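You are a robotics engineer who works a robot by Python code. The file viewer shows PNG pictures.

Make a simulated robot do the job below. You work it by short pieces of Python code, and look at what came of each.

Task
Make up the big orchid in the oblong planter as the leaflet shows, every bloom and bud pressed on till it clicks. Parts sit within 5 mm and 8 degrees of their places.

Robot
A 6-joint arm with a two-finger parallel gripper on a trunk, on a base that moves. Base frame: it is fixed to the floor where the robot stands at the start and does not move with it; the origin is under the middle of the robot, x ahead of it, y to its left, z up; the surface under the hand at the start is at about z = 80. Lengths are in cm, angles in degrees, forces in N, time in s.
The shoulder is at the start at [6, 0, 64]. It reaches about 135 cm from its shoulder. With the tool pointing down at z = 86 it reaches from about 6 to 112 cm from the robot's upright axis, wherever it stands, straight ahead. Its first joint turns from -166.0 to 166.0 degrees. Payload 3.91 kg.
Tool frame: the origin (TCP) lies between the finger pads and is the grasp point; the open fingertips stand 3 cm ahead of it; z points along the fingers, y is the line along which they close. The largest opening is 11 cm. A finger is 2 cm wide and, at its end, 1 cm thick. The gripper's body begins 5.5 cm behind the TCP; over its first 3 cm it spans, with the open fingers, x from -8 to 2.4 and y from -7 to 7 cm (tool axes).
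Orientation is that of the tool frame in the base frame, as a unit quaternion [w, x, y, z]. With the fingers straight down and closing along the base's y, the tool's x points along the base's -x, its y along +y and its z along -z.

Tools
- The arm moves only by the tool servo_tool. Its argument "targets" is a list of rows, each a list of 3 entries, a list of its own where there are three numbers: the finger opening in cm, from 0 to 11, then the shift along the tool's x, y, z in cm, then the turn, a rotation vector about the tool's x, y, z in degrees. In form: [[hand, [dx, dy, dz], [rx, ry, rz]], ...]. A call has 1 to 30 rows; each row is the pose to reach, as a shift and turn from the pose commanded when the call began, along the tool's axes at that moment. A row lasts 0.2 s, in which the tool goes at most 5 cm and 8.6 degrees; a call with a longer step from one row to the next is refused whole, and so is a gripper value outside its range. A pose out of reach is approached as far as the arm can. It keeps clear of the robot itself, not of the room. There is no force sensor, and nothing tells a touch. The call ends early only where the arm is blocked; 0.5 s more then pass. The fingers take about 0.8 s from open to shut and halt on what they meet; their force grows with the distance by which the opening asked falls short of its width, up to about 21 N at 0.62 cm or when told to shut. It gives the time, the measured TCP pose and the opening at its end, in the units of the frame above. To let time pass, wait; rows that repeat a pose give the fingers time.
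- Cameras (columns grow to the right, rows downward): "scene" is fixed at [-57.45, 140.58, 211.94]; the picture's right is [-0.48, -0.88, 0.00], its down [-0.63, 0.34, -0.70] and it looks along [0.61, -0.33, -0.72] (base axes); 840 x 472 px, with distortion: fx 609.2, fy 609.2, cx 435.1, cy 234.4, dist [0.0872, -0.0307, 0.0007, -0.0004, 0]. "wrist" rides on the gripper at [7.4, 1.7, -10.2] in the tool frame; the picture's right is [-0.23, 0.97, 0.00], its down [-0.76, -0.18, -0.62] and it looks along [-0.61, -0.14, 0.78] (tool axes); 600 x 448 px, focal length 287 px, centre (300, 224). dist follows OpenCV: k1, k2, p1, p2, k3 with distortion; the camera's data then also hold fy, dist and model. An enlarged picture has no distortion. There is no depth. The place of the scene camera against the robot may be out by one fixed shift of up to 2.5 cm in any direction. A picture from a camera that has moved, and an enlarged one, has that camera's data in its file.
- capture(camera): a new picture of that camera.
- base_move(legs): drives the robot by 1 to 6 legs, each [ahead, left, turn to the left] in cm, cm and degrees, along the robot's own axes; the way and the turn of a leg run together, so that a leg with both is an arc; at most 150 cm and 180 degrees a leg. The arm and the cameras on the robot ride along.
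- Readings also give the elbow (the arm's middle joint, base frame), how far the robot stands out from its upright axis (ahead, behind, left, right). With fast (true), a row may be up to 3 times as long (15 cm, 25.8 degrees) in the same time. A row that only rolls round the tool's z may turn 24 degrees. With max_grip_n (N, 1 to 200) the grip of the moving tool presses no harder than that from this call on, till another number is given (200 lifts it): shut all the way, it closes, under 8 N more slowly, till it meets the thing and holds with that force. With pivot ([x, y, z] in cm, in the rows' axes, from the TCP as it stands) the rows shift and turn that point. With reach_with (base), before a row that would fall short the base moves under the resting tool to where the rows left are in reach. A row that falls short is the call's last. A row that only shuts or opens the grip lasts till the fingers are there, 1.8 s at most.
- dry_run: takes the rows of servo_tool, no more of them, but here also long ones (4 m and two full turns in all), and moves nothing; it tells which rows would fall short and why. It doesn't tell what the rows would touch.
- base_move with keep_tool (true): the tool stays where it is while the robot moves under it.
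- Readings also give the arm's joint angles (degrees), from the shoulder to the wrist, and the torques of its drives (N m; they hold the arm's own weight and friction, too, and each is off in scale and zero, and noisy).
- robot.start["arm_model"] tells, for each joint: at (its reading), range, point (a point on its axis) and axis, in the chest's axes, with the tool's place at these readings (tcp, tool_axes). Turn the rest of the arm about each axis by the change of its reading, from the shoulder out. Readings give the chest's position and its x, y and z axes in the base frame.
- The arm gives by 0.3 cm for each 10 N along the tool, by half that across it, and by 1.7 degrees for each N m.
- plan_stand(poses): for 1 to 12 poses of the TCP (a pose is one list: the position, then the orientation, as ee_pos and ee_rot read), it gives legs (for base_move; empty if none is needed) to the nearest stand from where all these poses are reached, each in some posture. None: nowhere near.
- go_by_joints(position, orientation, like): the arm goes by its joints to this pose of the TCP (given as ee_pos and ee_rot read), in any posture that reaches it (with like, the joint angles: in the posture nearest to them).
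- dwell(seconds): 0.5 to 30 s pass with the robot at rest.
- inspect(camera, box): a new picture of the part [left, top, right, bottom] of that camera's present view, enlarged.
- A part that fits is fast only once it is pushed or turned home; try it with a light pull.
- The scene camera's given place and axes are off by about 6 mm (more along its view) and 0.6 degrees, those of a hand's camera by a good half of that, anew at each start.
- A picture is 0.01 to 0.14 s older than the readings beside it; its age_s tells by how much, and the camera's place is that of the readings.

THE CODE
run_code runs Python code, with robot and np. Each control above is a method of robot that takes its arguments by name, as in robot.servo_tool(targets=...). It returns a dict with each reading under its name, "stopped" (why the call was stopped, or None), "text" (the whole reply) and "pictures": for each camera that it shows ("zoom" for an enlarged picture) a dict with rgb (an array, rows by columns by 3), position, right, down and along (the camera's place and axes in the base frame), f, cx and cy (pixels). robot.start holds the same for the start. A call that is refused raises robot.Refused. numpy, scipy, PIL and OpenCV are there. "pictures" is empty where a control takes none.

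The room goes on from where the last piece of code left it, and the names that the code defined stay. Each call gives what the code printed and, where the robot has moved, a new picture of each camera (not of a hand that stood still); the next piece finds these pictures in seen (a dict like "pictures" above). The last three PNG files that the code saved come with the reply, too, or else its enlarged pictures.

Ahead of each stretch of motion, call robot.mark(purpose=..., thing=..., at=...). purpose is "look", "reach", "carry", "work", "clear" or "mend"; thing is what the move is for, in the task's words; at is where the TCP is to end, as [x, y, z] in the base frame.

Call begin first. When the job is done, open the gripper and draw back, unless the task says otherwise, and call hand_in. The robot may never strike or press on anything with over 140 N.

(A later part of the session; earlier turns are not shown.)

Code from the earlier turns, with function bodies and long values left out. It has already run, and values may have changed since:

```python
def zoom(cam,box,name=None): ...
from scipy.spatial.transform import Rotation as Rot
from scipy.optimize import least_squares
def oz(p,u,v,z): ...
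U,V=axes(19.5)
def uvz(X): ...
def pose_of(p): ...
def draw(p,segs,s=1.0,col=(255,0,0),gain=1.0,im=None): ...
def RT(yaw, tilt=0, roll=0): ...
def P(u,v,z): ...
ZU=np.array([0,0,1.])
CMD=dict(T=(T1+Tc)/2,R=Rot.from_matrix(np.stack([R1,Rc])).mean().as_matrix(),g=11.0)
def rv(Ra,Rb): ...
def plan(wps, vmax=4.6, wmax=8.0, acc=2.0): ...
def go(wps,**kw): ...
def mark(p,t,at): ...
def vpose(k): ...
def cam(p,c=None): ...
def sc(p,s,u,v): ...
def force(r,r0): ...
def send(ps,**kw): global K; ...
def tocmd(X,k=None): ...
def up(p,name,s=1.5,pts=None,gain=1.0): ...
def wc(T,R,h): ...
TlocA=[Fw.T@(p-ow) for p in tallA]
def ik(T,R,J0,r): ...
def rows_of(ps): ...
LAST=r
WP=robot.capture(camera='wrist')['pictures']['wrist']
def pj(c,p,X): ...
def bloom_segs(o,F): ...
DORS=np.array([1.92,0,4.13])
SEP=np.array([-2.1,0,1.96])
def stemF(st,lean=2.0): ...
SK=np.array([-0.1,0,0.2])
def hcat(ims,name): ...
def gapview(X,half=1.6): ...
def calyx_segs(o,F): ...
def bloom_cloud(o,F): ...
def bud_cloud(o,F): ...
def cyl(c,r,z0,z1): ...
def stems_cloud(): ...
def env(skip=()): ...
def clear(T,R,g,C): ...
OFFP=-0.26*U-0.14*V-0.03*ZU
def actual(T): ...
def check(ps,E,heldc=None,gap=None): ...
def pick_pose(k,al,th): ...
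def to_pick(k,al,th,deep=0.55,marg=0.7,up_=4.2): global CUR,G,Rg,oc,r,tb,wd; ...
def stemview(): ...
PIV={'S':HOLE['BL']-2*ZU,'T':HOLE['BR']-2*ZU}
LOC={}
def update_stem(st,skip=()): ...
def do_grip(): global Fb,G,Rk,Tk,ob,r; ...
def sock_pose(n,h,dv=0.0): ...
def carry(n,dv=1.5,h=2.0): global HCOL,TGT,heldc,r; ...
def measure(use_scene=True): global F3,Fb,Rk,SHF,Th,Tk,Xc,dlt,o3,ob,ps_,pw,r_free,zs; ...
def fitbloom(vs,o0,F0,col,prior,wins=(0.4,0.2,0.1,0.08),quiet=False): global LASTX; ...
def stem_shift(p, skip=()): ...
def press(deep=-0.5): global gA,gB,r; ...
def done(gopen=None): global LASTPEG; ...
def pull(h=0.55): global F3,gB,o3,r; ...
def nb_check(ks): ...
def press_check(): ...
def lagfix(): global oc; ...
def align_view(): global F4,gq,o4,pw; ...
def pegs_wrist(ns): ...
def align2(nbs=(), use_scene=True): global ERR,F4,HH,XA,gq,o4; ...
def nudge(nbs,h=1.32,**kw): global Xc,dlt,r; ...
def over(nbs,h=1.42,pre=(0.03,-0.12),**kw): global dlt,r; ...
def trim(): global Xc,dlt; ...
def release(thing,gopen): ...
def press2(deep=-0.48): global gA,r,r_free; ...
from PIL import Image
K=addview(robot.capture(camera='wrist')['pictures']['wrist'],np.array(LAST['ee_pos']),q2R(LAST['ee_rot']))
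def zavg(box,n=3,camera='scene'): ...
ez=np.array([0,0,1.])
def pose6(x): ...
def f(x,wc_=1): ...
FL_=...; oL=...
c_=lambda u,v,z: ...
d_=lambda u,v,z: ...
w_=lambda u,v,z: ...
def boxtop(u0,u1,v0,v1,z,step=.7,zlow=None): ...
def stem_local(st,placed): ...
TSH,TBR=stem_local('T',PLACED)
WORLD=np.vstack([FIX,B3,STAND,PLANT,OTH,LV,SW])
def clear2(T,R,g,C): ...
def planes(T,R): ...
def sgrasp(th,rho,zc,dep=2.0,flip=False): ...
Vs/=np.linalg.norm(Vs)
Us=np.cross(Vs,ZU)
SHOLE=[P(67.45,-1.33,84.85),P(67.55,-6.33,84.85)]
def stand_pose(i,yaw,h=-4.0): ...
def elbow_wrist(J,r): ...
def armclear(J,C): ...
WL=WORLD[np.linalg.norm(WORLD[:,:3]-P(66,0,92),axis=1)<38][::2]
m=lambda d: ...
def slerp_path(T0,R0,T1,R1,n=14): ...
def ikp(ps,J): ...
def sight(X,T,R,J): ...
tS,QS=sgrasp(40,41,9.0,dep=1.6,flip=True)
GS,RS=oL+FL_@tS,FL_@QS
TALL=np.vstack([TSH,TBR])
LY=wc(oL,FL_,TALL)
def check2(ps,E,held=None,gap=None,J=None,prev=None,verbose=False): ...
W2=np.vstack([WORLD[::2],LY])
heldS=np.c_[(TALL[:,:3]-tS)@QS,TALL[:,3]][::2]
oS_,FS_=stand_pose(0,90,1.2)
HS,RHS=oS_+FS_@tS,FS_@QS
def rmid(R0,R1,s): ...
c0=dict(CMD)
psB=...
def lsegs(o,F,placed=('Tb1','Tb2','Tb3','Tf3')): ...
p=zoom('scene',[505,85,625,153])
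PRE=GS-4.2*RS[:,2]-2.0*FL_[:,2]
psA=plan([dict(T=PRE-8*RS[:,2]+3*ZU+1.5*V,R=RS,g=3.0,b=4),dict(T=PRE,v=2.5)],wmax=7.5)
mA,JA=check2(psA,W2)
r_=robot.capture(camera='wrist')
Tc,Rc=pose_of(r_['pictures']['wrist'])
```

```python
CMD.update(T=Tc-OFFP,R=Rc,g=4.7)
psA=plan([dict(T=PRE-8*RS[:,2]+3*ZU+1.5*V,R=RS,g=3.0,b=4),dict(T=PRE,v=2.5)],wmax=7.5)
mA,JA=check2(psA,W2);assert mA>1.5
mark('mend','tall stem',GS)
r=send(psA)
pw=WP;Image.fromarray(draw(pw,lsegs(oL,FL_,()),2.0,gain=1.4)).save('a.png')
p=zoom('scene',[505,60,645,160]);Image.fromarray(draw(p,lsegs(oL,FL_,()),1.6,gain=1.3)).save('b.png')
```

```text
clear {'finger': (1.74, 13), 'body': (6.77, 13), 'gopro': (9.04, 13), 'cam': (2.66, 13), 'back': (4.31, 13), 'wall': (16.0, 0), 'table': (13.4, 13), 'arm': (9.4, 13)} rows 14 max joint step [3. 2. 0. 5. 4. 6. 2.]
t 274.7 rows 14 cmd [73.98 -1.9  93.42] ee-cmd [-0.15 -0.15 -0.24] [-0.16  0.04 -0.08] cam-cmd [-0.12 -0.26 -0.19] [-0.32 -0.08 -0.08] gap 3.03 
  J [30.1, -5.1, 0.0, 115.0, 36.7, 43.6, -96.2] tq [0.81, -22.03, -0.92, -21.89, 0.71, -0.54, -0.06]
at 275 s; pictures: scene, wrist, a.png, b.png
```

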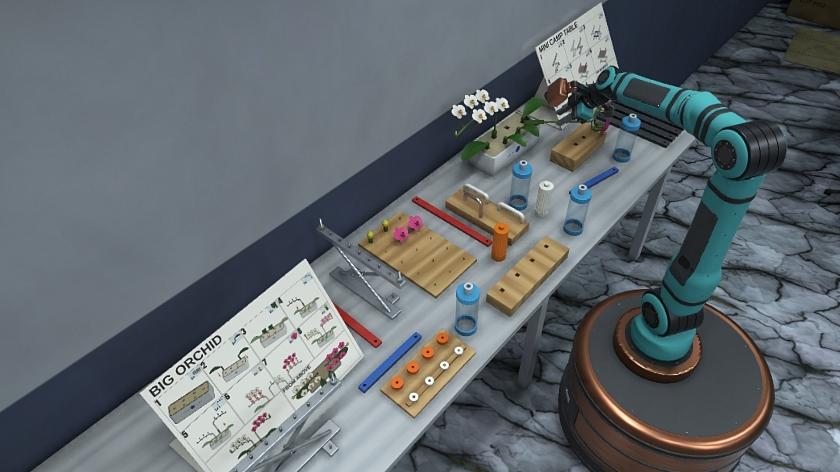

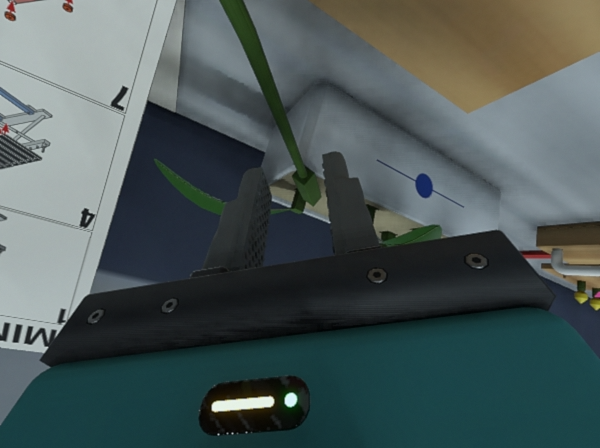

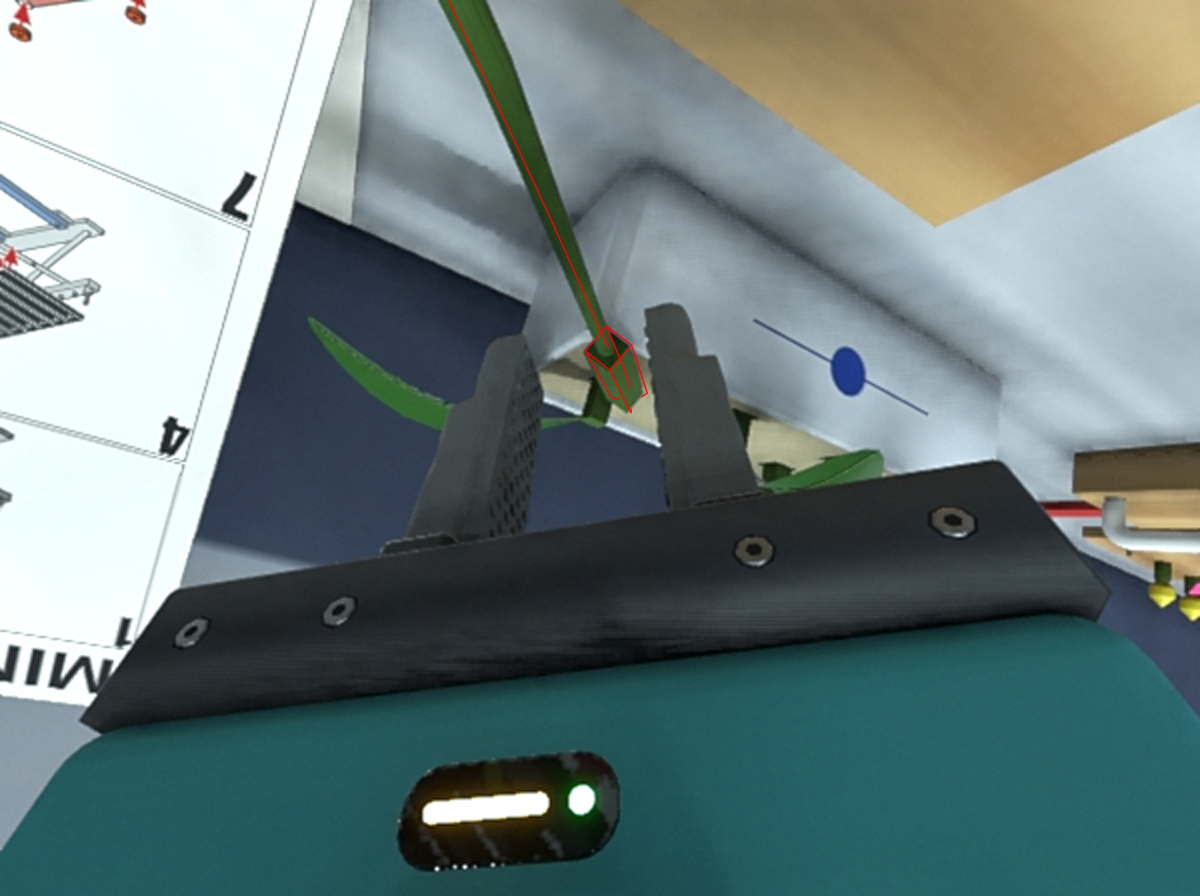

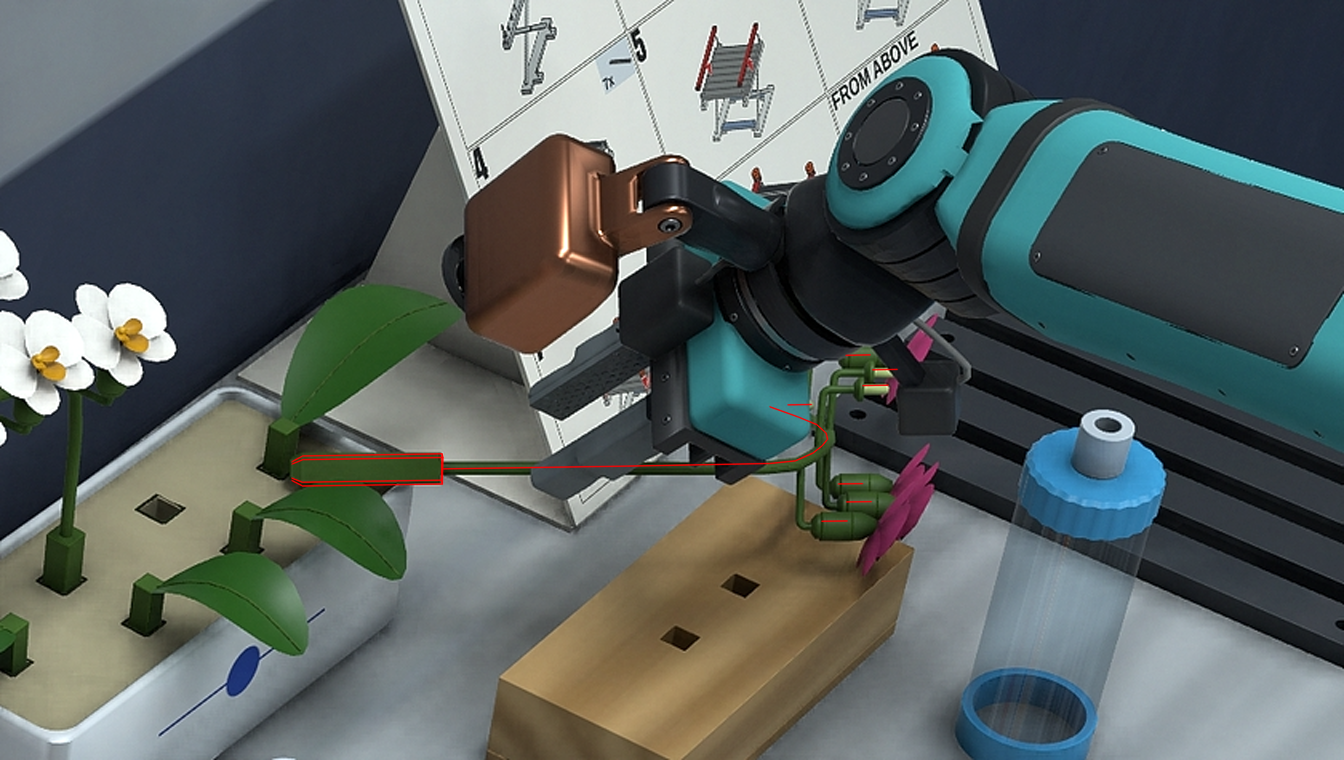

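```python
def shaft_meas(p,o,F,zs_,half=0.8):
    # sideways offset (cm, + to the picture's right) of the green shaft from the model at these heights
    c=cam(p);rgb=p['rgb'].astype(float);gsc=(rgb[...,1]-0.5*(rgb[...,0]+rgb[...,2]))/(rgb.sum(2)+30);out=[]
    from scipy.ndimage import map_coordinates
    for z in zs_:
        X=o+F@np.array([0,-np.interp(z,[12.5,18.7],[.02,.19]),z]);q,d=pj(c,p,X);q2,_=pj(c,p,X+F[:,2]*.5);t=(q2-q)/np.linalg.norm(q2-q);n=np.array([-t[1],t[0]]);n*=np.sign(n[0]) if abs(n[0])>.5 else np.sign(n[1])
        s=np.linspace(-half,half,81);pts=q+np.outer(s*p['f']/d,n)
        if pts.min()<0 or pts[:,0].max()>=rgb.shape[1] or pts[:,1].max()>=rgb.shape[0]: continue
        v=map_coordinates(gsc,pts[:,::-1].T,order=1);on=v>0.5*v.max()
        out.append((z,round(float(s[on].mean()),2),round(float(np.ptp(s[on])),2)))
    return out
pz=zoom('wrist',[200,0,380,215]);print(shaft_meas(pz,oL,FL_,[6,7,8,9,10,12,14,16]))
p=zoom('scene',[530,95,600,135]);print(shaft_meas(p,oL,FL_,[5.2,6,6.5,13,14,17]))
hcat([draw(pz,lsegs(oL,FL_,()),1.2,gain=1.5),draw(p,lsegs(oL,FL_),1.2,gain=1.4)],'a.png')
```

```text
[(6, -0.04, 0.48), (7, -0.02, 0.48), (8, 0.01, 0.5), (9, 0.01, 0.5), (10, 0.03, 0.5), (12, 0.08, 0.52), (14, 0.14, 0.52), (16, 0.21, 0.54)]
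[(5.2, -0.03, 0.54), (6, -0.01, 0.54), (6.5, -0.0, 0.52), (13, 0.22, 0.32), (14, 0.13, 0.54), (17, -0.79, 0.02)]
at 275 s; pictures: a.png
```

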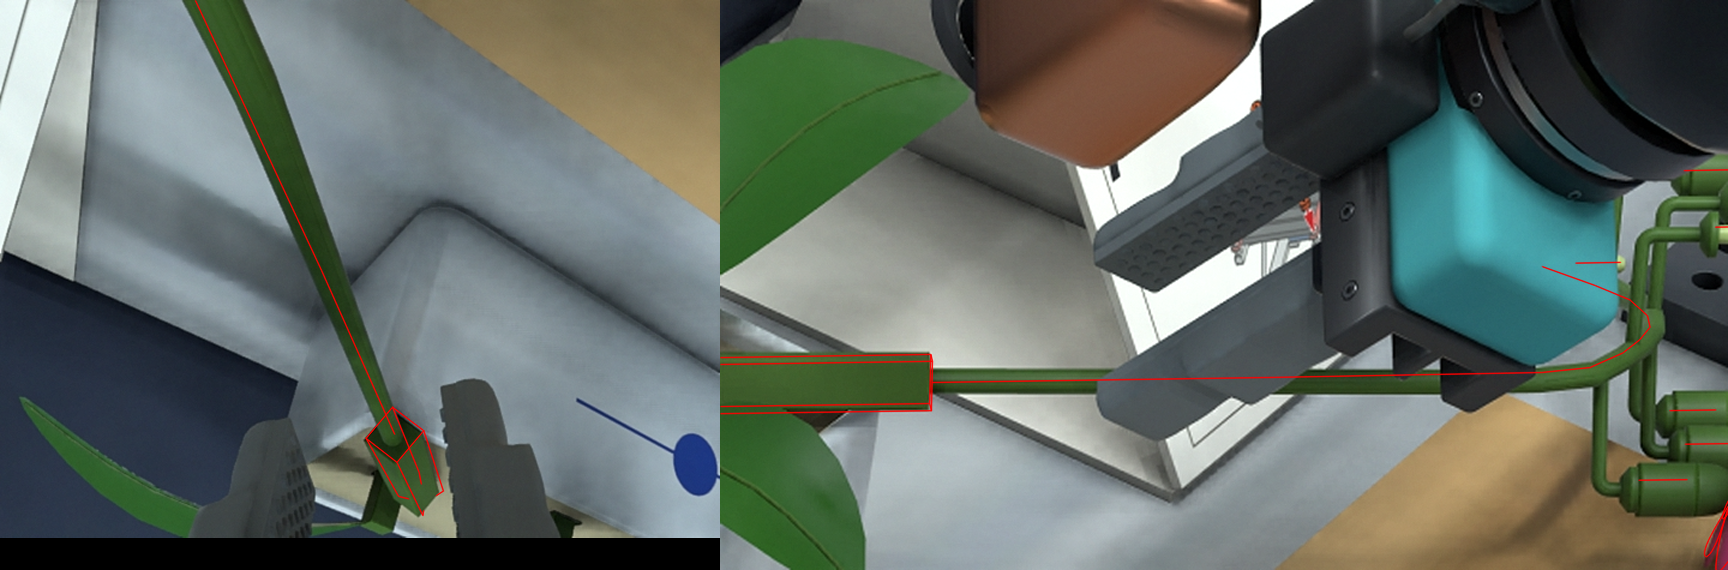

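```python
GSc=tocmd(GS)+0.03*RS[:,1];r0=LAST
mark('mend','tall stem',GSc)
ps=plan([dict(T=GSc,v=1.5,g=2.4)]);check2(ps,WORLD[::2])
r=send(ps+[(GSc,RS,0)]);print(force(r,r0)[0])
pz=zoom('wrist',[200,0,380,215]);print(shaft_meas(pz,oL,FL_,[11,12,14,16]))
p=zoom('scene',[505,75,625,150])
hcat([draw(pz,lsegs(oL,FL_,()),1.0,gain=1.5),draw(p,lsegs(oL,FL_,()),1.5,gain=1.4)],'a.png')
```

```text
clear {'finger': (3.53, 2), 'body': (6.46, 2), 'gopro': (6.34, 2), 'cam': (2.6, 0), 'back': (3.1, 2), 'wall': (17.9, 2), 'table': (10.6, 2), 'arm': (7.4, 2)} rows 3 max joint step [0. 1. 0. 0. 1. 1. 1.]
t 276.2 rows 4 cmd [75.14 -2.38 90.59] ee-cmd [-0.16 -0.12  0.03] [-0.16 -0.11  0.05] cam-cmd [-0.21 -0.19 -0.02] [-0.28 -0.11  0.01] gap 0.48 
  J [29.9, -3.2, 0.0, 115.9, 38.6, 41.3, -98.5] tq [-0.11, -23.61, -0.75, -21.33, 0.67, -0.69, -0.07]
[-0.8 -1.2  0.4]
[(11, -0.05, 0.5), (12, -0.04, 0.52), (14, -0.01, 0.54), (16, 0.01, 0.54)]
at 276 s; pictures: scene, wrist, a.png
```

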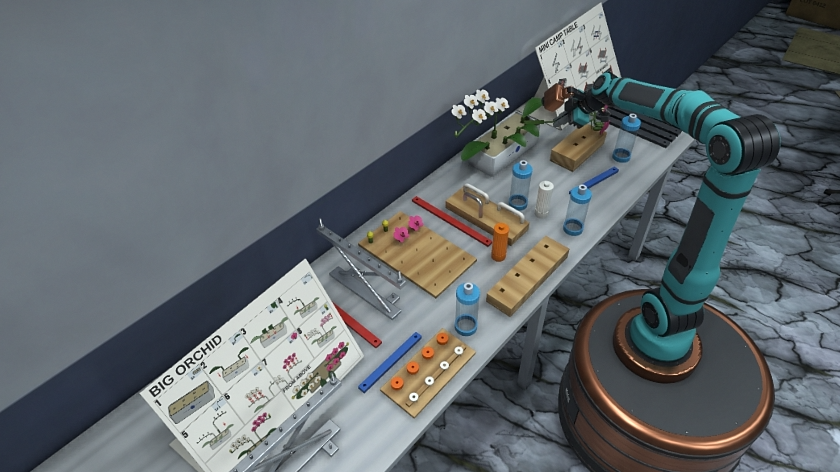

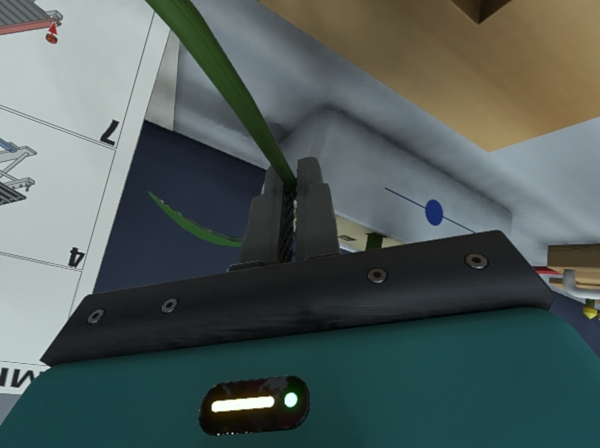

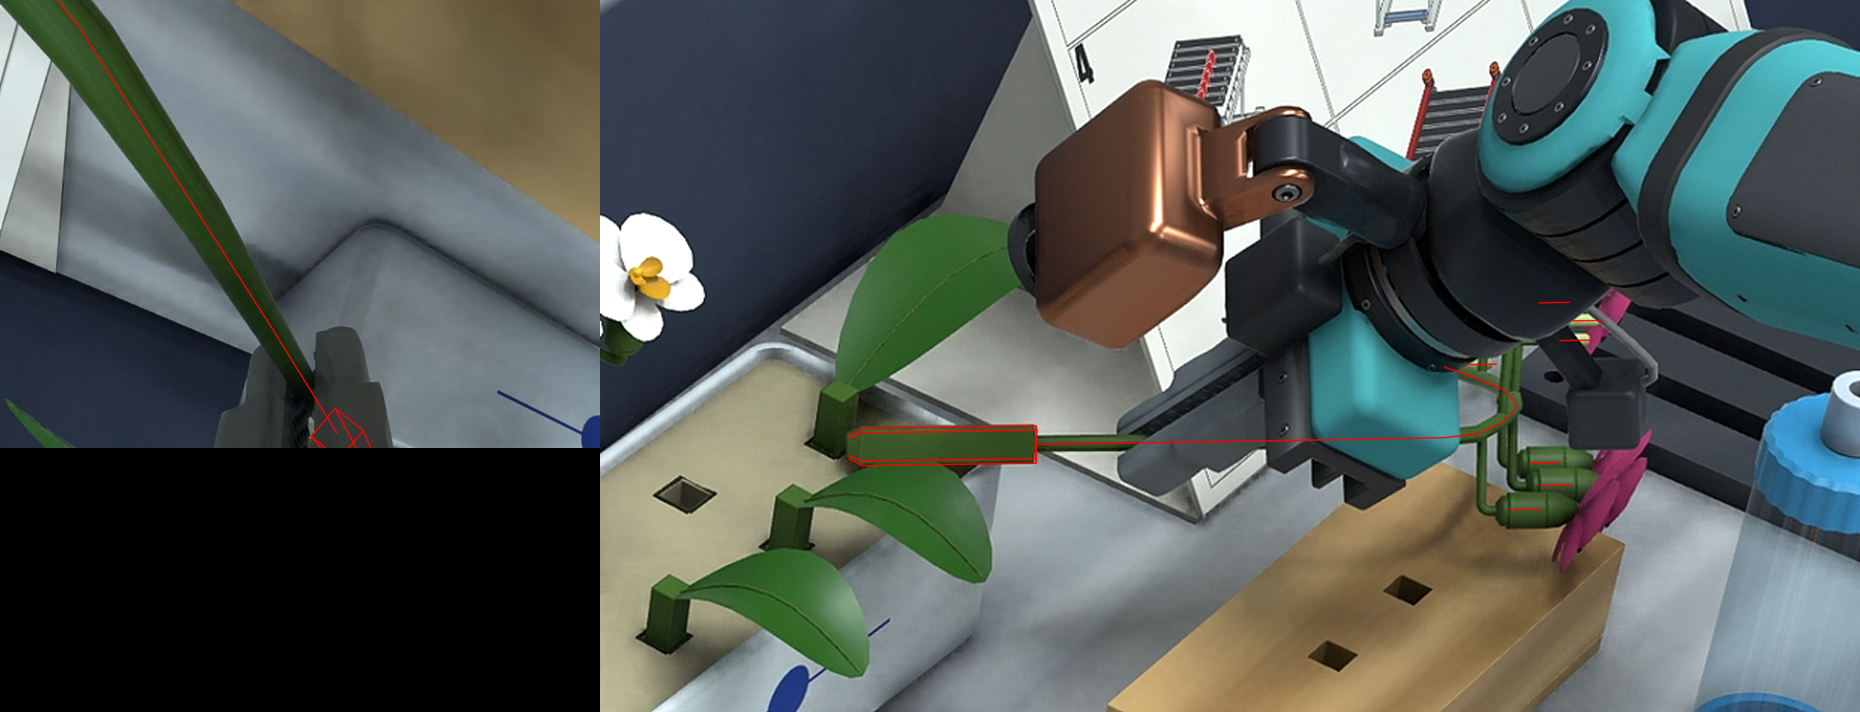

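```python
Tk,Rk=vpose(K);oH,FH=Rk.T@(oL-Tk),Rk.T@FL_
heldS=np.c_[oH+TALL[:,:3]@FH.T,TALL[:,3]][::2]
oS_,FS_=stand_pose(0,90,1.6);RHS=FS_@FH.T;HS=oS_-RHS@oH-(-0.17*U-0.15*V-0.08*ZU)
G0=CMD['T'].copy()
psB=plan([dict(T=G0+3*ZU+0.9*FL_[:,2],v=1.6,b=1),dict(T=G0+8*ZU-1.8*U+0.3*V,R=rmid(RS,RHS,.12),b=3),dict(T=P(69,0.3,103.8),R=rmid(RS,RHS,.6),b=3),dict(T=HS+2.0*ZU,R=RHS,b=1),dict(T=HS,v=1.5)],wmax=7.0)
check2(psB,WORLD[::2],heldS,0.5);t=robot.dry_run(targets=rows_of(psB))['text'];print(t);assert 'every row' in t
mark('mend','tall stem',HS)
r=send(psB)
def inhand(): 
    Tk,Rk=vpose(K);return Tk+Rk@oH,Rk@FH
o_,F_=inhand()
p=zoom('scene',[520,30,660,170]);Image.fromarray(draw(p,lsegs(o_,F_),2.0,gain=1.3)).save('a.png')
pz=zoom('wrist',[130,0,400,230]);Image.fromarray(draw(pz,lsegs(o_,F_,()),1.5,gain=1.3)).save('b.png')
```

```text
clear {'finger': (4.03, 0), 'body': (7.0, 0), 'gopro': (6.88, 0), 'cam': (2.55, 1), 'back': (3.26, 0), 'wall': (18.0, 0), 'table': (11.1, 0), 'held': (0.01, 0), 'hwall': (11.0, 18), 'htable': (0.5, 0), 'arm': (8.0, 0)} rows 22 max joint step [1. 1. 0. 2. 5. 2. 3.]
every row is in reach
t 281.2 rows 22 cmd [66.52 -0.26 98.62] ee-cmd [-0.27 -0.07 -0.01] [-0.11 -0.1   0.27] cam-cmd [-0.28 -0.09  0.07] [-0.   -0.09  0.18] gap 0.48 
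  J [17.4, -17.4, 0.0, 122.7, -34.4, 31.8, -134.4] tq [-0.25, -9.31, -1.14, -22.2, -0.32, -0.92, -0.06]
at 281 s; pictures: scene, wrist, a.png, b.png
```

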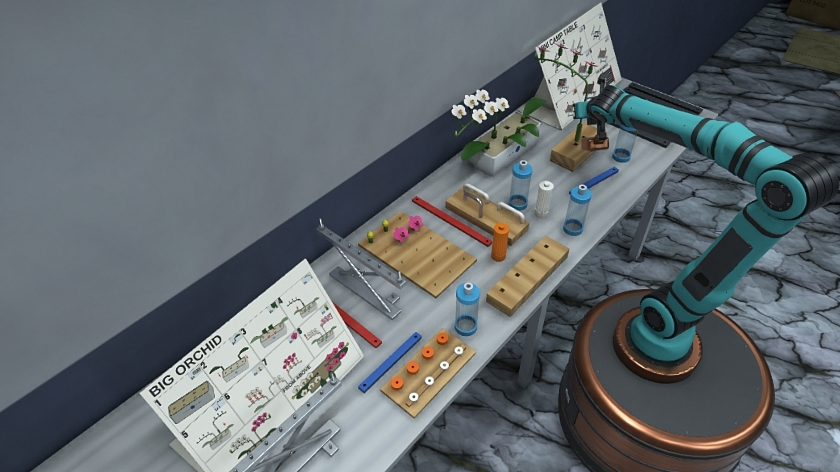

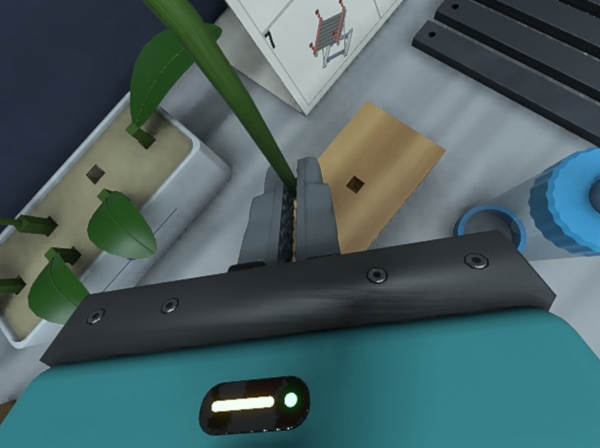

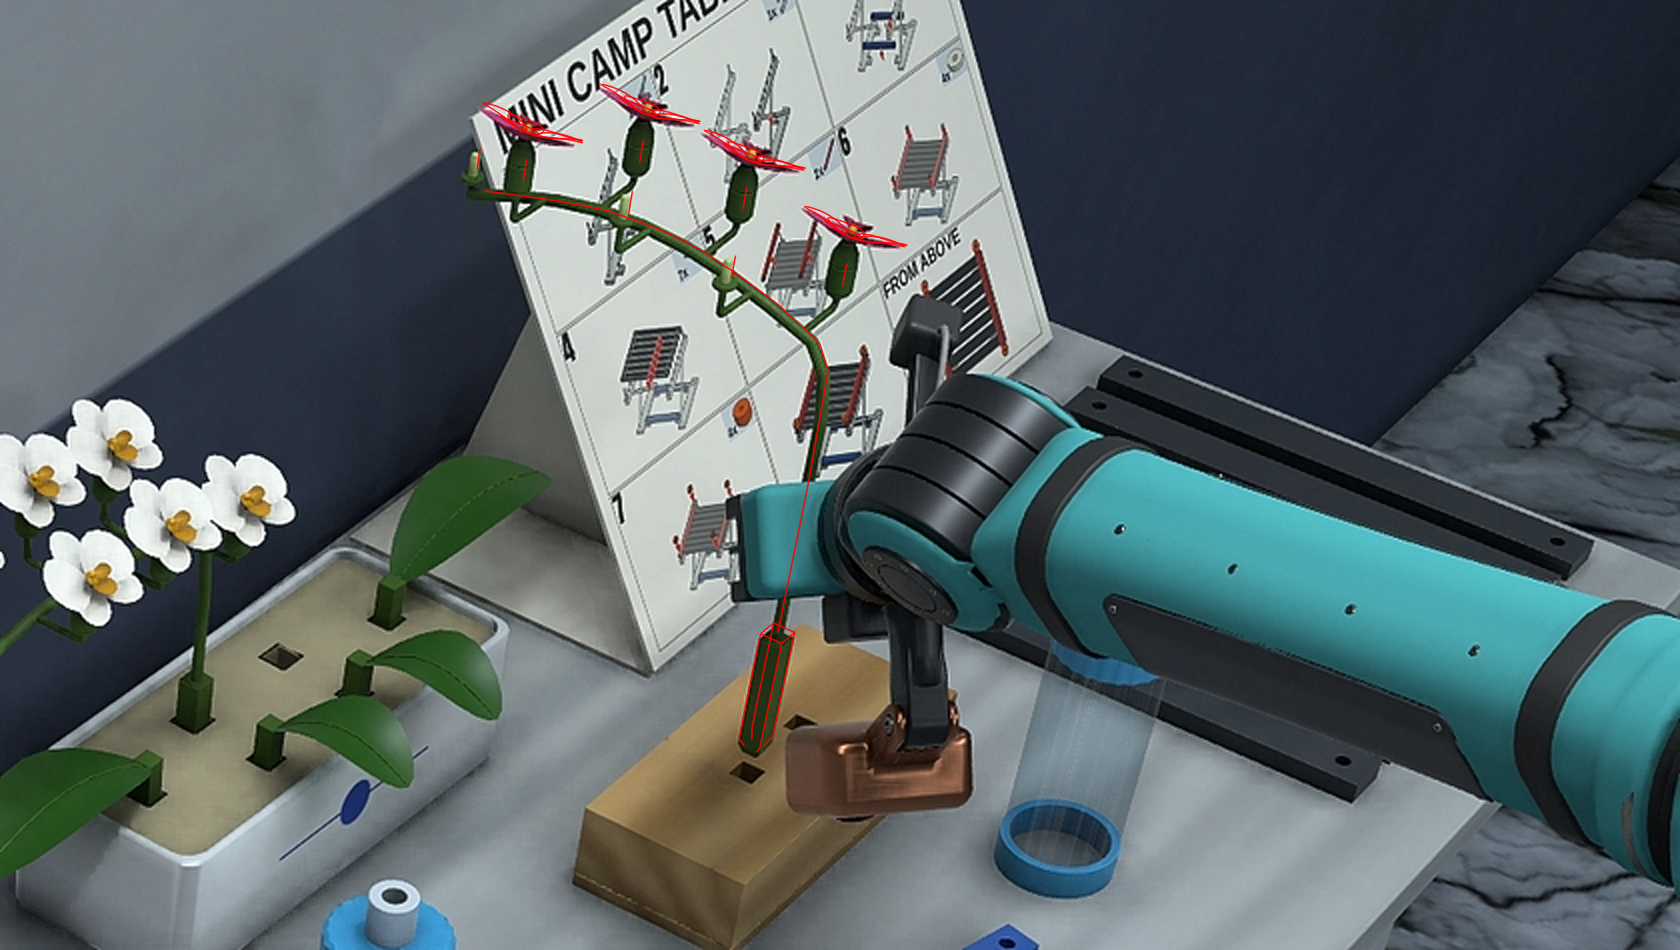

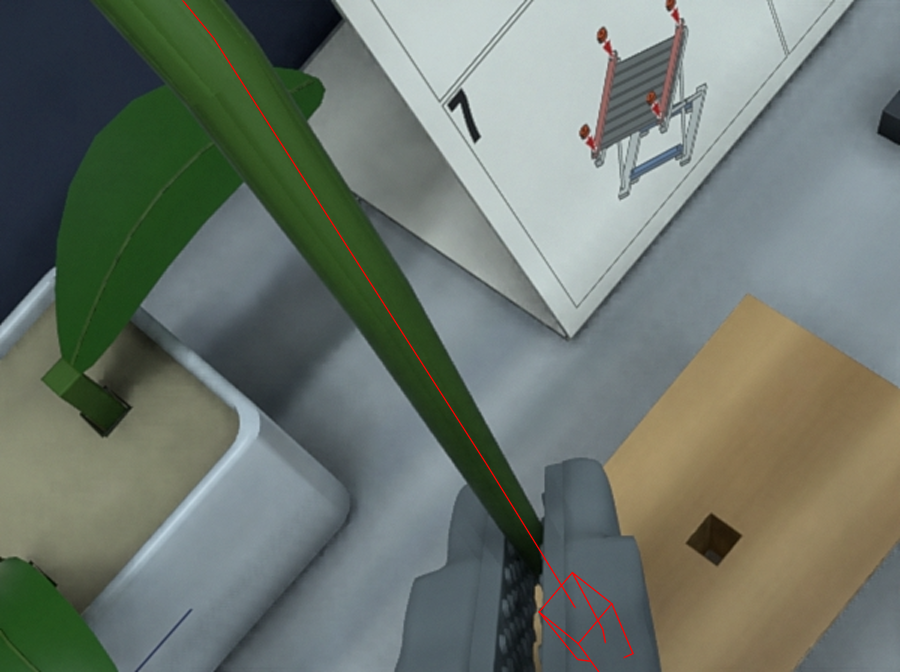

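```python
def holesegs(c,w=0.68,A=None,B=None):
    A=Us if A is None else A;B=Vs if B is None else B
    q=[c+a*w*A+b*w*B for a,b in[(1,1),(1,-1),(-1,-1),(-1,1)]];return list(zip(q,q[1:]+q[:1]))
PZ=zavg([562,118,596,152]);print(PZ['f'])
hcat([up(PZ,None,1.15,gain=1.8),draw(PZ,lsegs(o_,F_,())+holesegs(SHOLE[0])+holesegs(SHOLE[1]),1.15,gain=1.8)],'a.png')
PW=zoom('wrist',[325,160,385,205]);hcat([up(PW,None,1.2,gain=1.6),draw(PW,holesegs(SHOLE[1]),1.2,gain=1.6)],'b.png')
print(uvz(o_-2.03*F_[:,2]),rv(stand_pose(0,90)[1],F_).round(2))
```

```text
8554.0
[67.34 -1.23 86.56] [-0.02 -0.16 -0.19]
at 281 s; pictures: a.png, b.png
```

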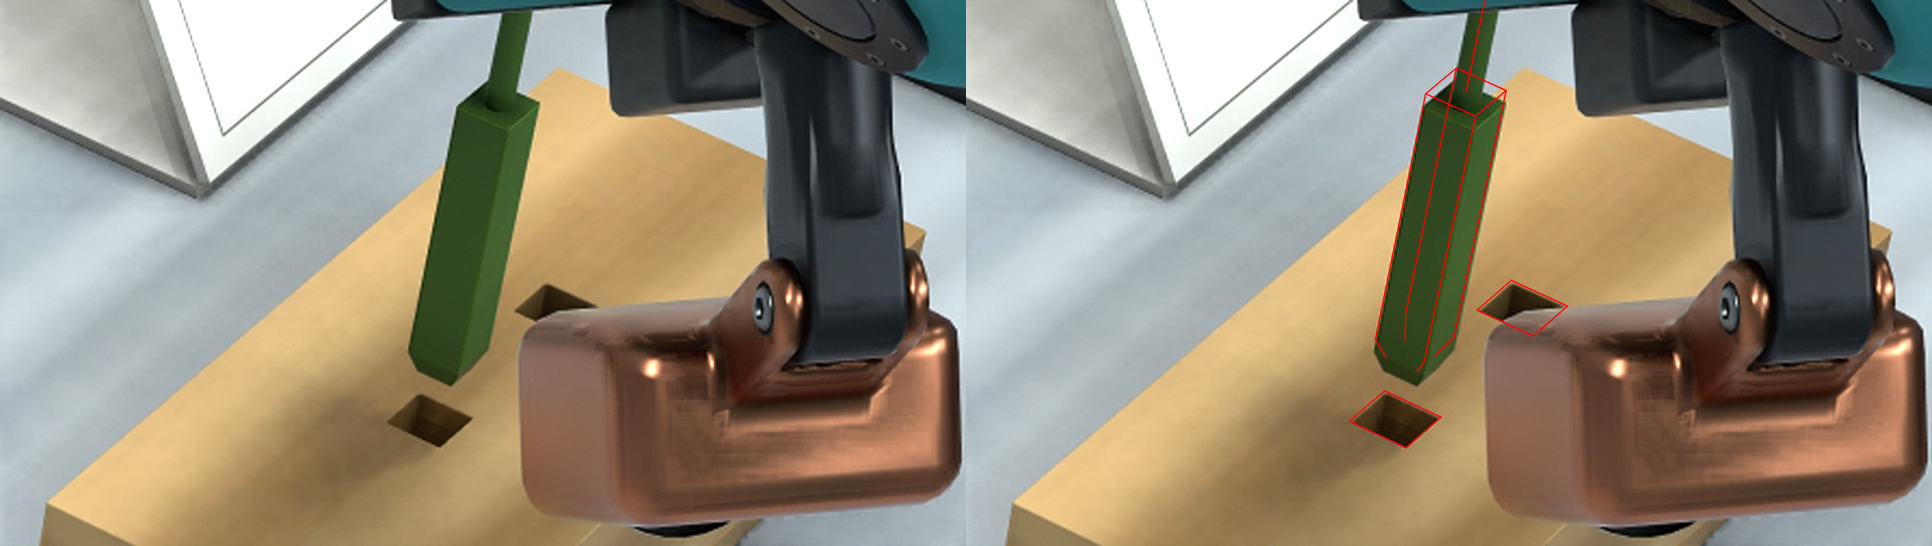

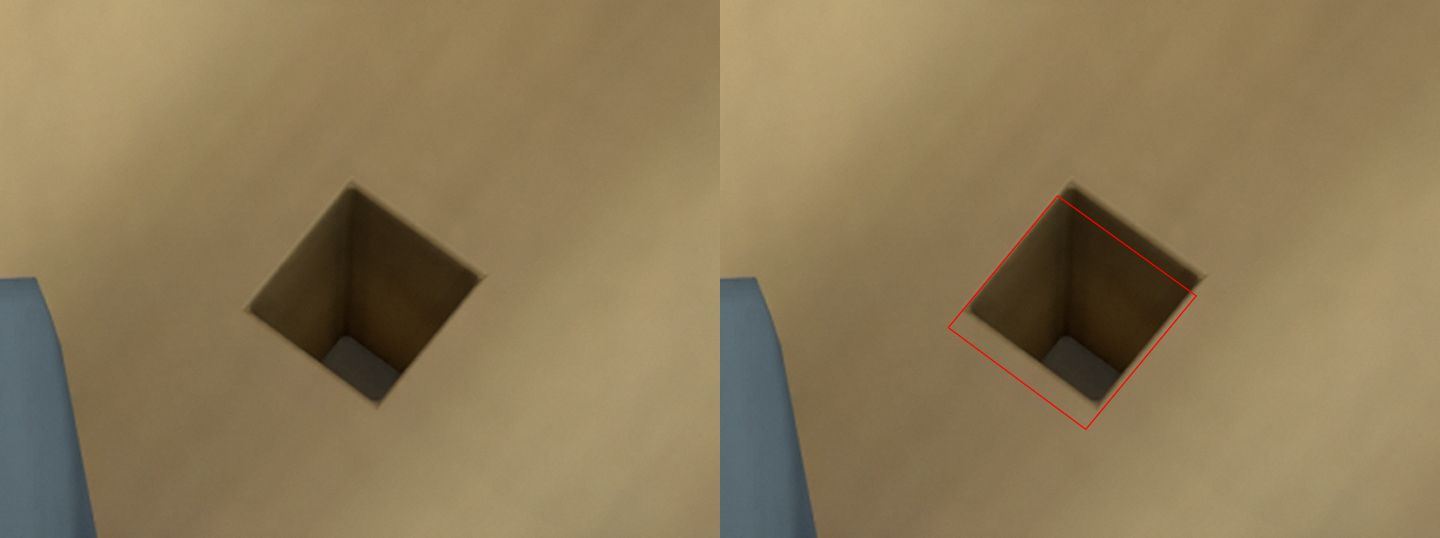

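```python
h0=np.mean([oz(*sc(PZ,1.15,*q),84.85) for q in[(387,421),(440,447),(473,417),(420,394)]],0)
h1w=np.mean([oz(*sc(PW,1.2,*q),84.85) for q in[(244,310),(352,180),(486,276),(378,409)]],0)
h1s=SHOLE[1]+(h0-SHOLE[0]);print('hole0 scene',uvz(h0),'hole1 wrist',uvz(h1w),'hand error',uvz(h1s-h1w))
pts=[((-.58,.58,4.55),(508,129)),((.58,.58,4.55),(458,106)),((-.58,-.58,4.55),(540,102))]
# stem x=back(+V here), y=-arch(-U here)
pts=[((.58,.58,4.55),(508,129)),((.58,-.58,4.55),(458,106)),((-.58,.58,4.55),(540,102))]
def f(d):
    r=[]
    for L,uv in pts:
        q,dd=pj(cam(PZ),PZ,o_+F_@np.array(L)+d);r+=list((q-np.array(sc(PZ,1.15,*uv)[1:]))*dd/PZ['f']/.05)
    e=d-(h1s-h1w);return np.r_[r,e[:2]/.12,d[2]/.15]
s=least_squares(f,np.zeros(3));print('stem shift',uvz(s.x),s.fun.round(1))
foot=o_-2.03*F_[:,2]+s.x;print('plug',uvz(foot),'to hole',uvz(h0-foot))
```

```text
hole0 scene [67.42 -1.32 84.85] hole1 wrist [67.56 -6.51 84.85] hand error [-0.05  0.19  0.  ]
stem shift [-0.14  0.21 -0.12] [ 0.1 -0.3  0.1 -0.2 -0.4  0.1 -0.8 -0.1 -0.8]
plug [67.21 -1.02 86.44] to hole [ 0.21 -0.29 -1.59]
at 281 s; pictures: none, as the robot has not moved
```

```python
oH=oH+vpose(K)[1].T@(s.x-(h1s-h1w))
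Tins=CMD['T']+(h0-foot)   # plug's end level with the stand's top
r=go([dict(T=Tins+0.3*ZU,v=0.7)],acc=1.2);r_free=LAST
o_,F_=inhand();PZ=zavg([562,122,596,152]);PW=zoom('wrist',[325,155,390,205])
hcat([up(PZ,None,1.15,gain=1.8),draw(PZ,lsegs(h0+(0.3+2.03)*ZU,stand_pose(0,90)[1],())+holesegs(h0,.64),1.15,gain=1.8)],'a.png')
hcat([draw(PW,holesegs(h1s),1.2,gain=1.6)],'b.png');print(uvz(o_-2.03*F_[:,2]-h0))
```

```text
t 282.1 rows 3 cmd [66.73 -0.55 97.33] ee-cmd [-0.25 -0.05 -0.01] [-0.16 -0.11  0.37] cam-cmd [-0.17 -0.14  0.01] [-0.14 -0.09  0.26] gap 0.48 
  J [17.8, -16.8, 0.0, 123.7, -35.4, 30.3, -133.3] tq [0.4, -10.29, -0.06, -22.24, -0.4, -1.02, 0.0]
[ 0.11 -0.2   0.27]
at 282 s; pictures: scene, wrist, a.png, b.png
```

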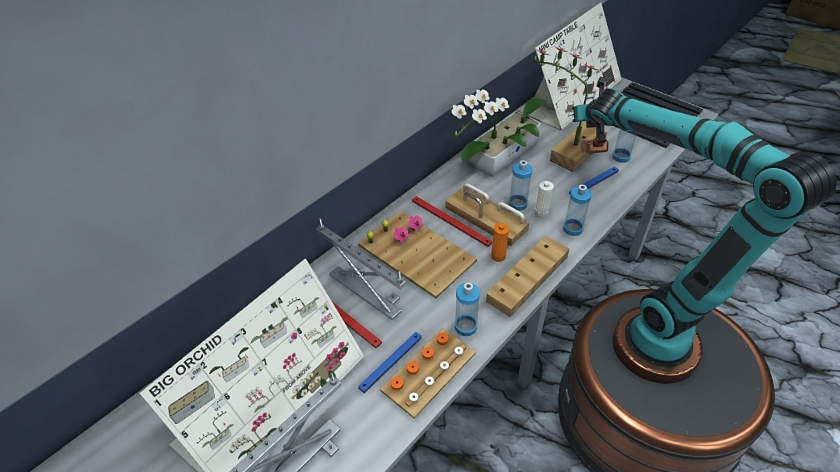

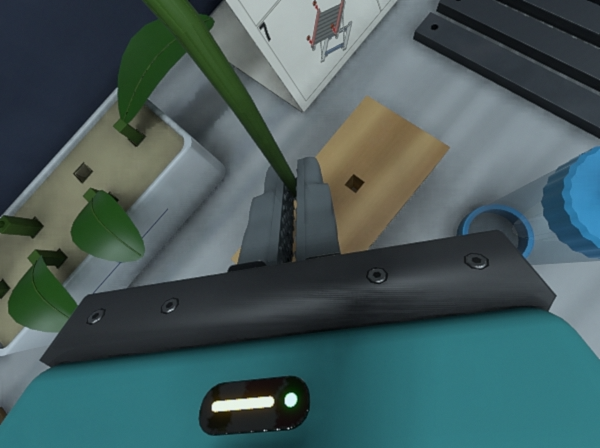

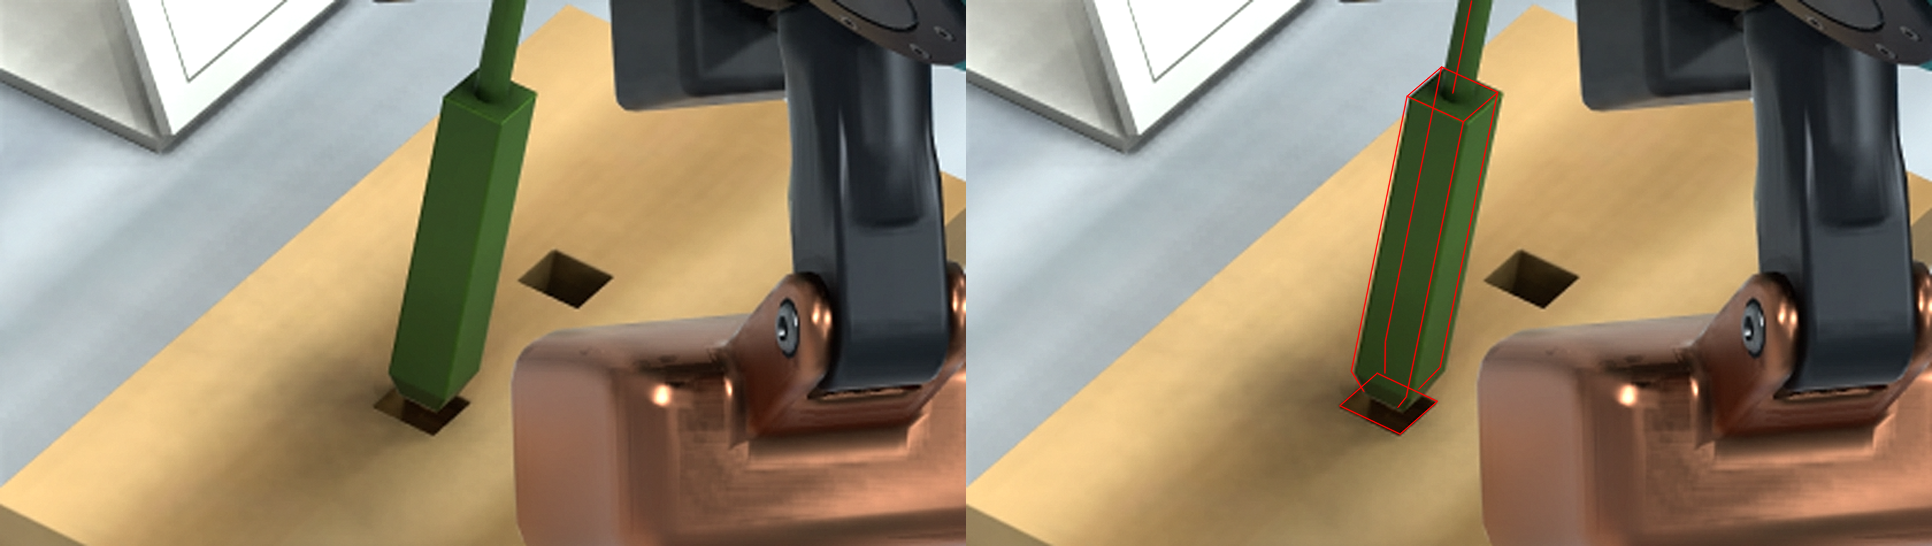

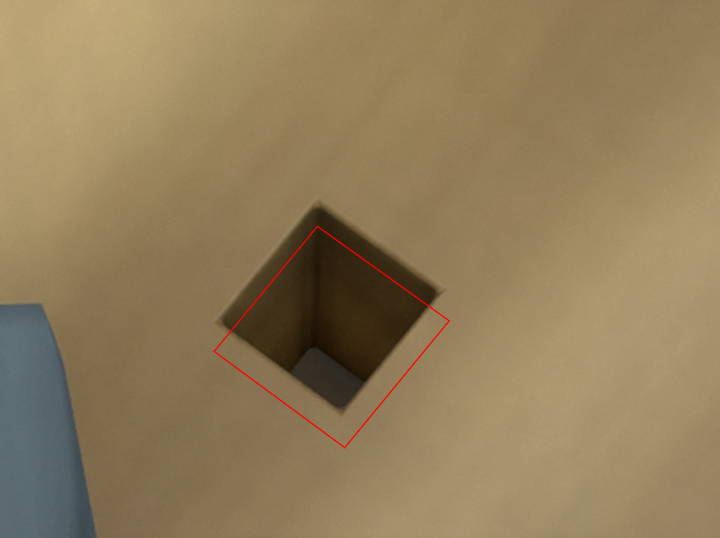

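```python
Tins=Tins+0.03*U+0.02*V
r=go([dict(T=Tins-1.0*ZU,v=0.5)],acc=1.2,quiet=True);f_=force(r,r_free)[0];print(f_,uvz(vpose(K)[0]-CMD['T']))
if f_[2]<4:
    r=go([dict(T=Tins-3.4*ZU,v=1.0),dict(T=Tins-3.95*ZU,v=0.45)],acc=1.2);print(force(r,r_free)[0])
o_,F_=inhand();PZ=zavg([550,105,620,165]);hcat([draw(PZ,lsegs(h0+(-4+2.03)*ZU,stand_pose(0,90)[1],()),1.6,gain=1.6)],'a.png')
```

```text
[-0.4 -0.5  0.2] [-0.14 -0.02 -0.01]
t 284.4 rows 4 cmd [66.76 -0.53 93.08] ee-cmd [-0.31 -0.1  -0.09] [ 0.16  0.15 -0.23] cam-cmd [-0.15 -0.12 -0.01] [-0.06  0.07 -0.27] gap 0.48 
  J [17.7, -15.6, 0.0, 127.4, -41.3, 26.3, -127.3] tq [0.0, -10.52, -0.91, -21.53, 0.02, -1.05, -0.14]
[-1.  -0.4  0.7]
at 284 s; pictures: scene, wrist, a.png
```

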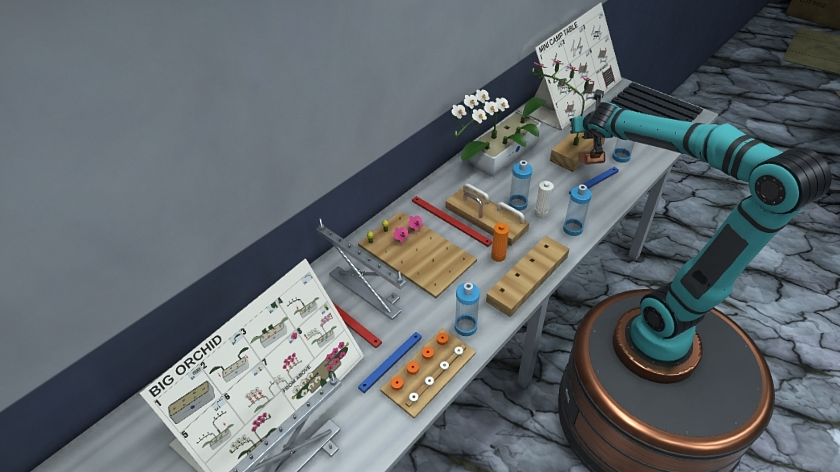

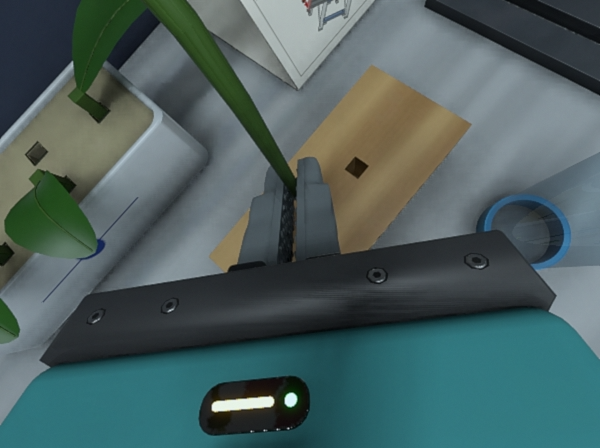

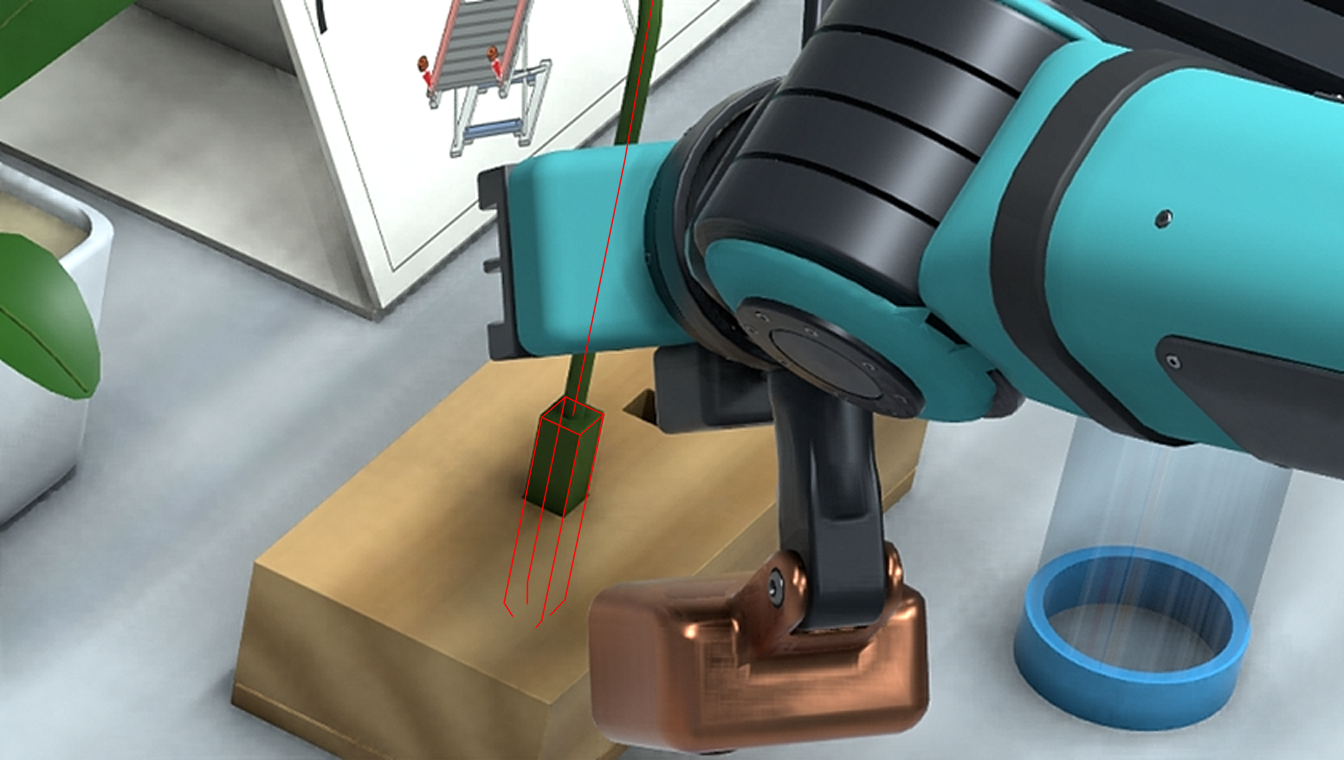

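```python
def bloom_grasp_m(al=8,th=0,deep=0.55):
    Ry=Rot.from_euler('y',-al,degrees=True).as_matrix();es,et=Ry[:,0],Ry[:,2];R=Ry@RT(-90,th)
    O=es*((DORS+SEP)@es/2)+et*(SEP@et-deep)-np.array([0,1,0])*np.tan(np.radians(th))*deep
    return O-3*R[:,2],R,(DORS-SEP)@es
tbm,Rbm,wdm=bloom_grasp_m(7,3,0.55)
Fst0=stand_pose(0,90)[1];FsL=Fst0@Rot.from_euler('x',2,degrees=True).as_matrix();osL=h0-2.0*ZU
ob1=osL+FsL@(LOC['Tb1']-SK);Gm=ob1+FsL@tbm;Rm=FsL@Rbm;Hm=Gm-3.2*Rm[:,2]-OFFP
UP=wc(osL,FsL,TALL);W3=np.vstack([WORLD[::2],UP])
print('own',clear2(LOC['Tb1']-SK+tbm,Rbm,5.6,np.vstack([TSH,stem_local('T',['Tb2','Tb3','Tf3'])[1]])))
Tf_,Rf_=PIV['T']+stemF('T',0)@(LOC['Tb1']-SK+tbm),stemF('T',0)@Rbm;print('at planter',clear2(Tf_,Rf_,5.6,WORLD),planes(Tf_,Rf_))
T=CMD['T'].copy();R0=CMD['R'].copy();zt=R0[:,2]
def ymid(s):
    # go the short way in tilt while turning clockwise about the vertical
    return rmid(R0,Rm,s)
c0=dict(CMD);CMD['g']=3.0
psC=plan([dict(T=T-5.5*zt,v=2.5,b=2),dict(T=P(59.5,4.5,106.5),R=ymid(.25),g=4,b=4),dict(T=P(62.5,0.5,114),R=ymid(.7),g=5.2,b=3),dict(T=Hm+2.2*ZU,R=Rm,g=5.4,b=1.2),dict(T=Hm,v=1.6)],wmax=8.0)
print(uvz(Gm),np.linalg.norm(rv(R0,Rm)).round())
check2(psC,W3,verbose=True);CMD.update(c0)
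```

```text
own {'finger': 1.64, 'body': 4.69, 'gopro': 2.33, 'cam': 14.23, 'back': 9.36}
at planter {'finger': 8.98, 'body': 14.2, 'gopro': 12.39, 'cam': 15.4, 'back': 17.65} {'wall': np.float64(8.1), 'table': np.float64(35.2)}
[ 69.88  -4.24 108.43] 146.0
0 [66.01  0.11 93.91] [ 127.  -41.   28. -127.] {'finger': 0.85} 
1 [64.56  1.33 95.52] [ 127.  -39.   30. -128.] {'finger': 0.92} 
2 [63.3   2.3  97.39] [ 126.  -39.   35. -126.] {'finger': 2.1} 
3 [62.4   2.84 99.42] [ 124.  -38.   41. -120.] {} 
4 [ 61.52   3.34 101.57] [ 121.  -37.   48. -114.] {} 
5 [ 60.69   3.81 103.67] [ 118.  -36.   55. -109.] {} 
6 [ 60.3    3.92 105.34] [ 115.  -34.   60. -103.] {} 
7 [ 60.2    3.8  106.71] [112. -33.  65. -98.] {} 
8 [ 60.3    3.53 107.88] [110. -31.  70. -93.] {} 
9 [ 60.52   3.15 108.93] [107. -29.  74. -88.] {} 
10 [ 60.85   2.7  109.88] [104. -26.  78. -83.] {} 
11 [ 61.21   2.22 110.78] [101. -24.  81. -78.] {} 
12 [ 61.58   1.73 111.69] [ 98. -21.  85. -73.] {} 
13 [ 62.04   1.21 112.51] [ 95. -18.  88. -68.] {} 
14 [ 62.65   0.62 113.19] [ 93. -15.  91. -63.] {} 
15 [ 6.3470e+01 -6.0000e-02  1.1368e+02] [ 90. -12.  93. -57.] {} 
16 [ 64.54  -0.84 113.93] [ 88.  -8.  95. -52.] {} 
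17 [ 65.9   -1.73 113.93] [ 86.  -5.  97. -46.] {} 
18 [ 67.28  -2.64 113.9 ] [ 83.  -1.  98. -40.] {} 
19 [ 68.65  -3.54 113.87] [ 82.   3.  99. -34.] {} 
20 [ 69.64  -4.19 113.73] [ 80.   5.  99. -30.] {} 
21 [ 70.09  -4.49 112.81] [ 81.   7.  98. -28.] {'finger': 2.23} 
22 [ 70.09  -4.49 111.63] [ 82.   7.  97. -28.] {'finger': 1.1} 
clear {'finger': (0.85, 0), 'body': (4.4, 0), 'gopro': (3.49, 0), 'cam': (4.68, 0), 'back': (6.49, 0), 'wall': (16.5, 21), 'table': (6.8, 0), 'arm': (13.3, 0)} rows 23 max joint step [2. 2. 0. 3. 4. 7. 6.]
at 284 s; pictures: none, as the robot has not moved
```

```python
mark('mend','tall stem',Gm)
r=send([(CMD['T'],CMD['R'],3.0)])
p=zoom('scene',[520,45,640,165]);Image.fromarray(draw(p,lsegs(osL,FsL,()),1.6,gain=1.3)).save('a.png')
```

```text
t 285.2 rows 1 cmd [66.76 -0.53 93.08] ee-cmd [-0.33 -0.06 -0.05] [ 0.26 -0.05  0.04] cam-cmd [-0.1  -0.2   0.03] [ 0.15  0.06 -0.  ] gap 2.96 
  J [17.8, -15.6, 0.0, 127.3, -40.8, 26.2, -127.5] tq [0.85, -10.73, -0.42, -22.24, -0.28, -0.8, -0.09]
at 285 s; pictures: scene, wrist, a.png
```

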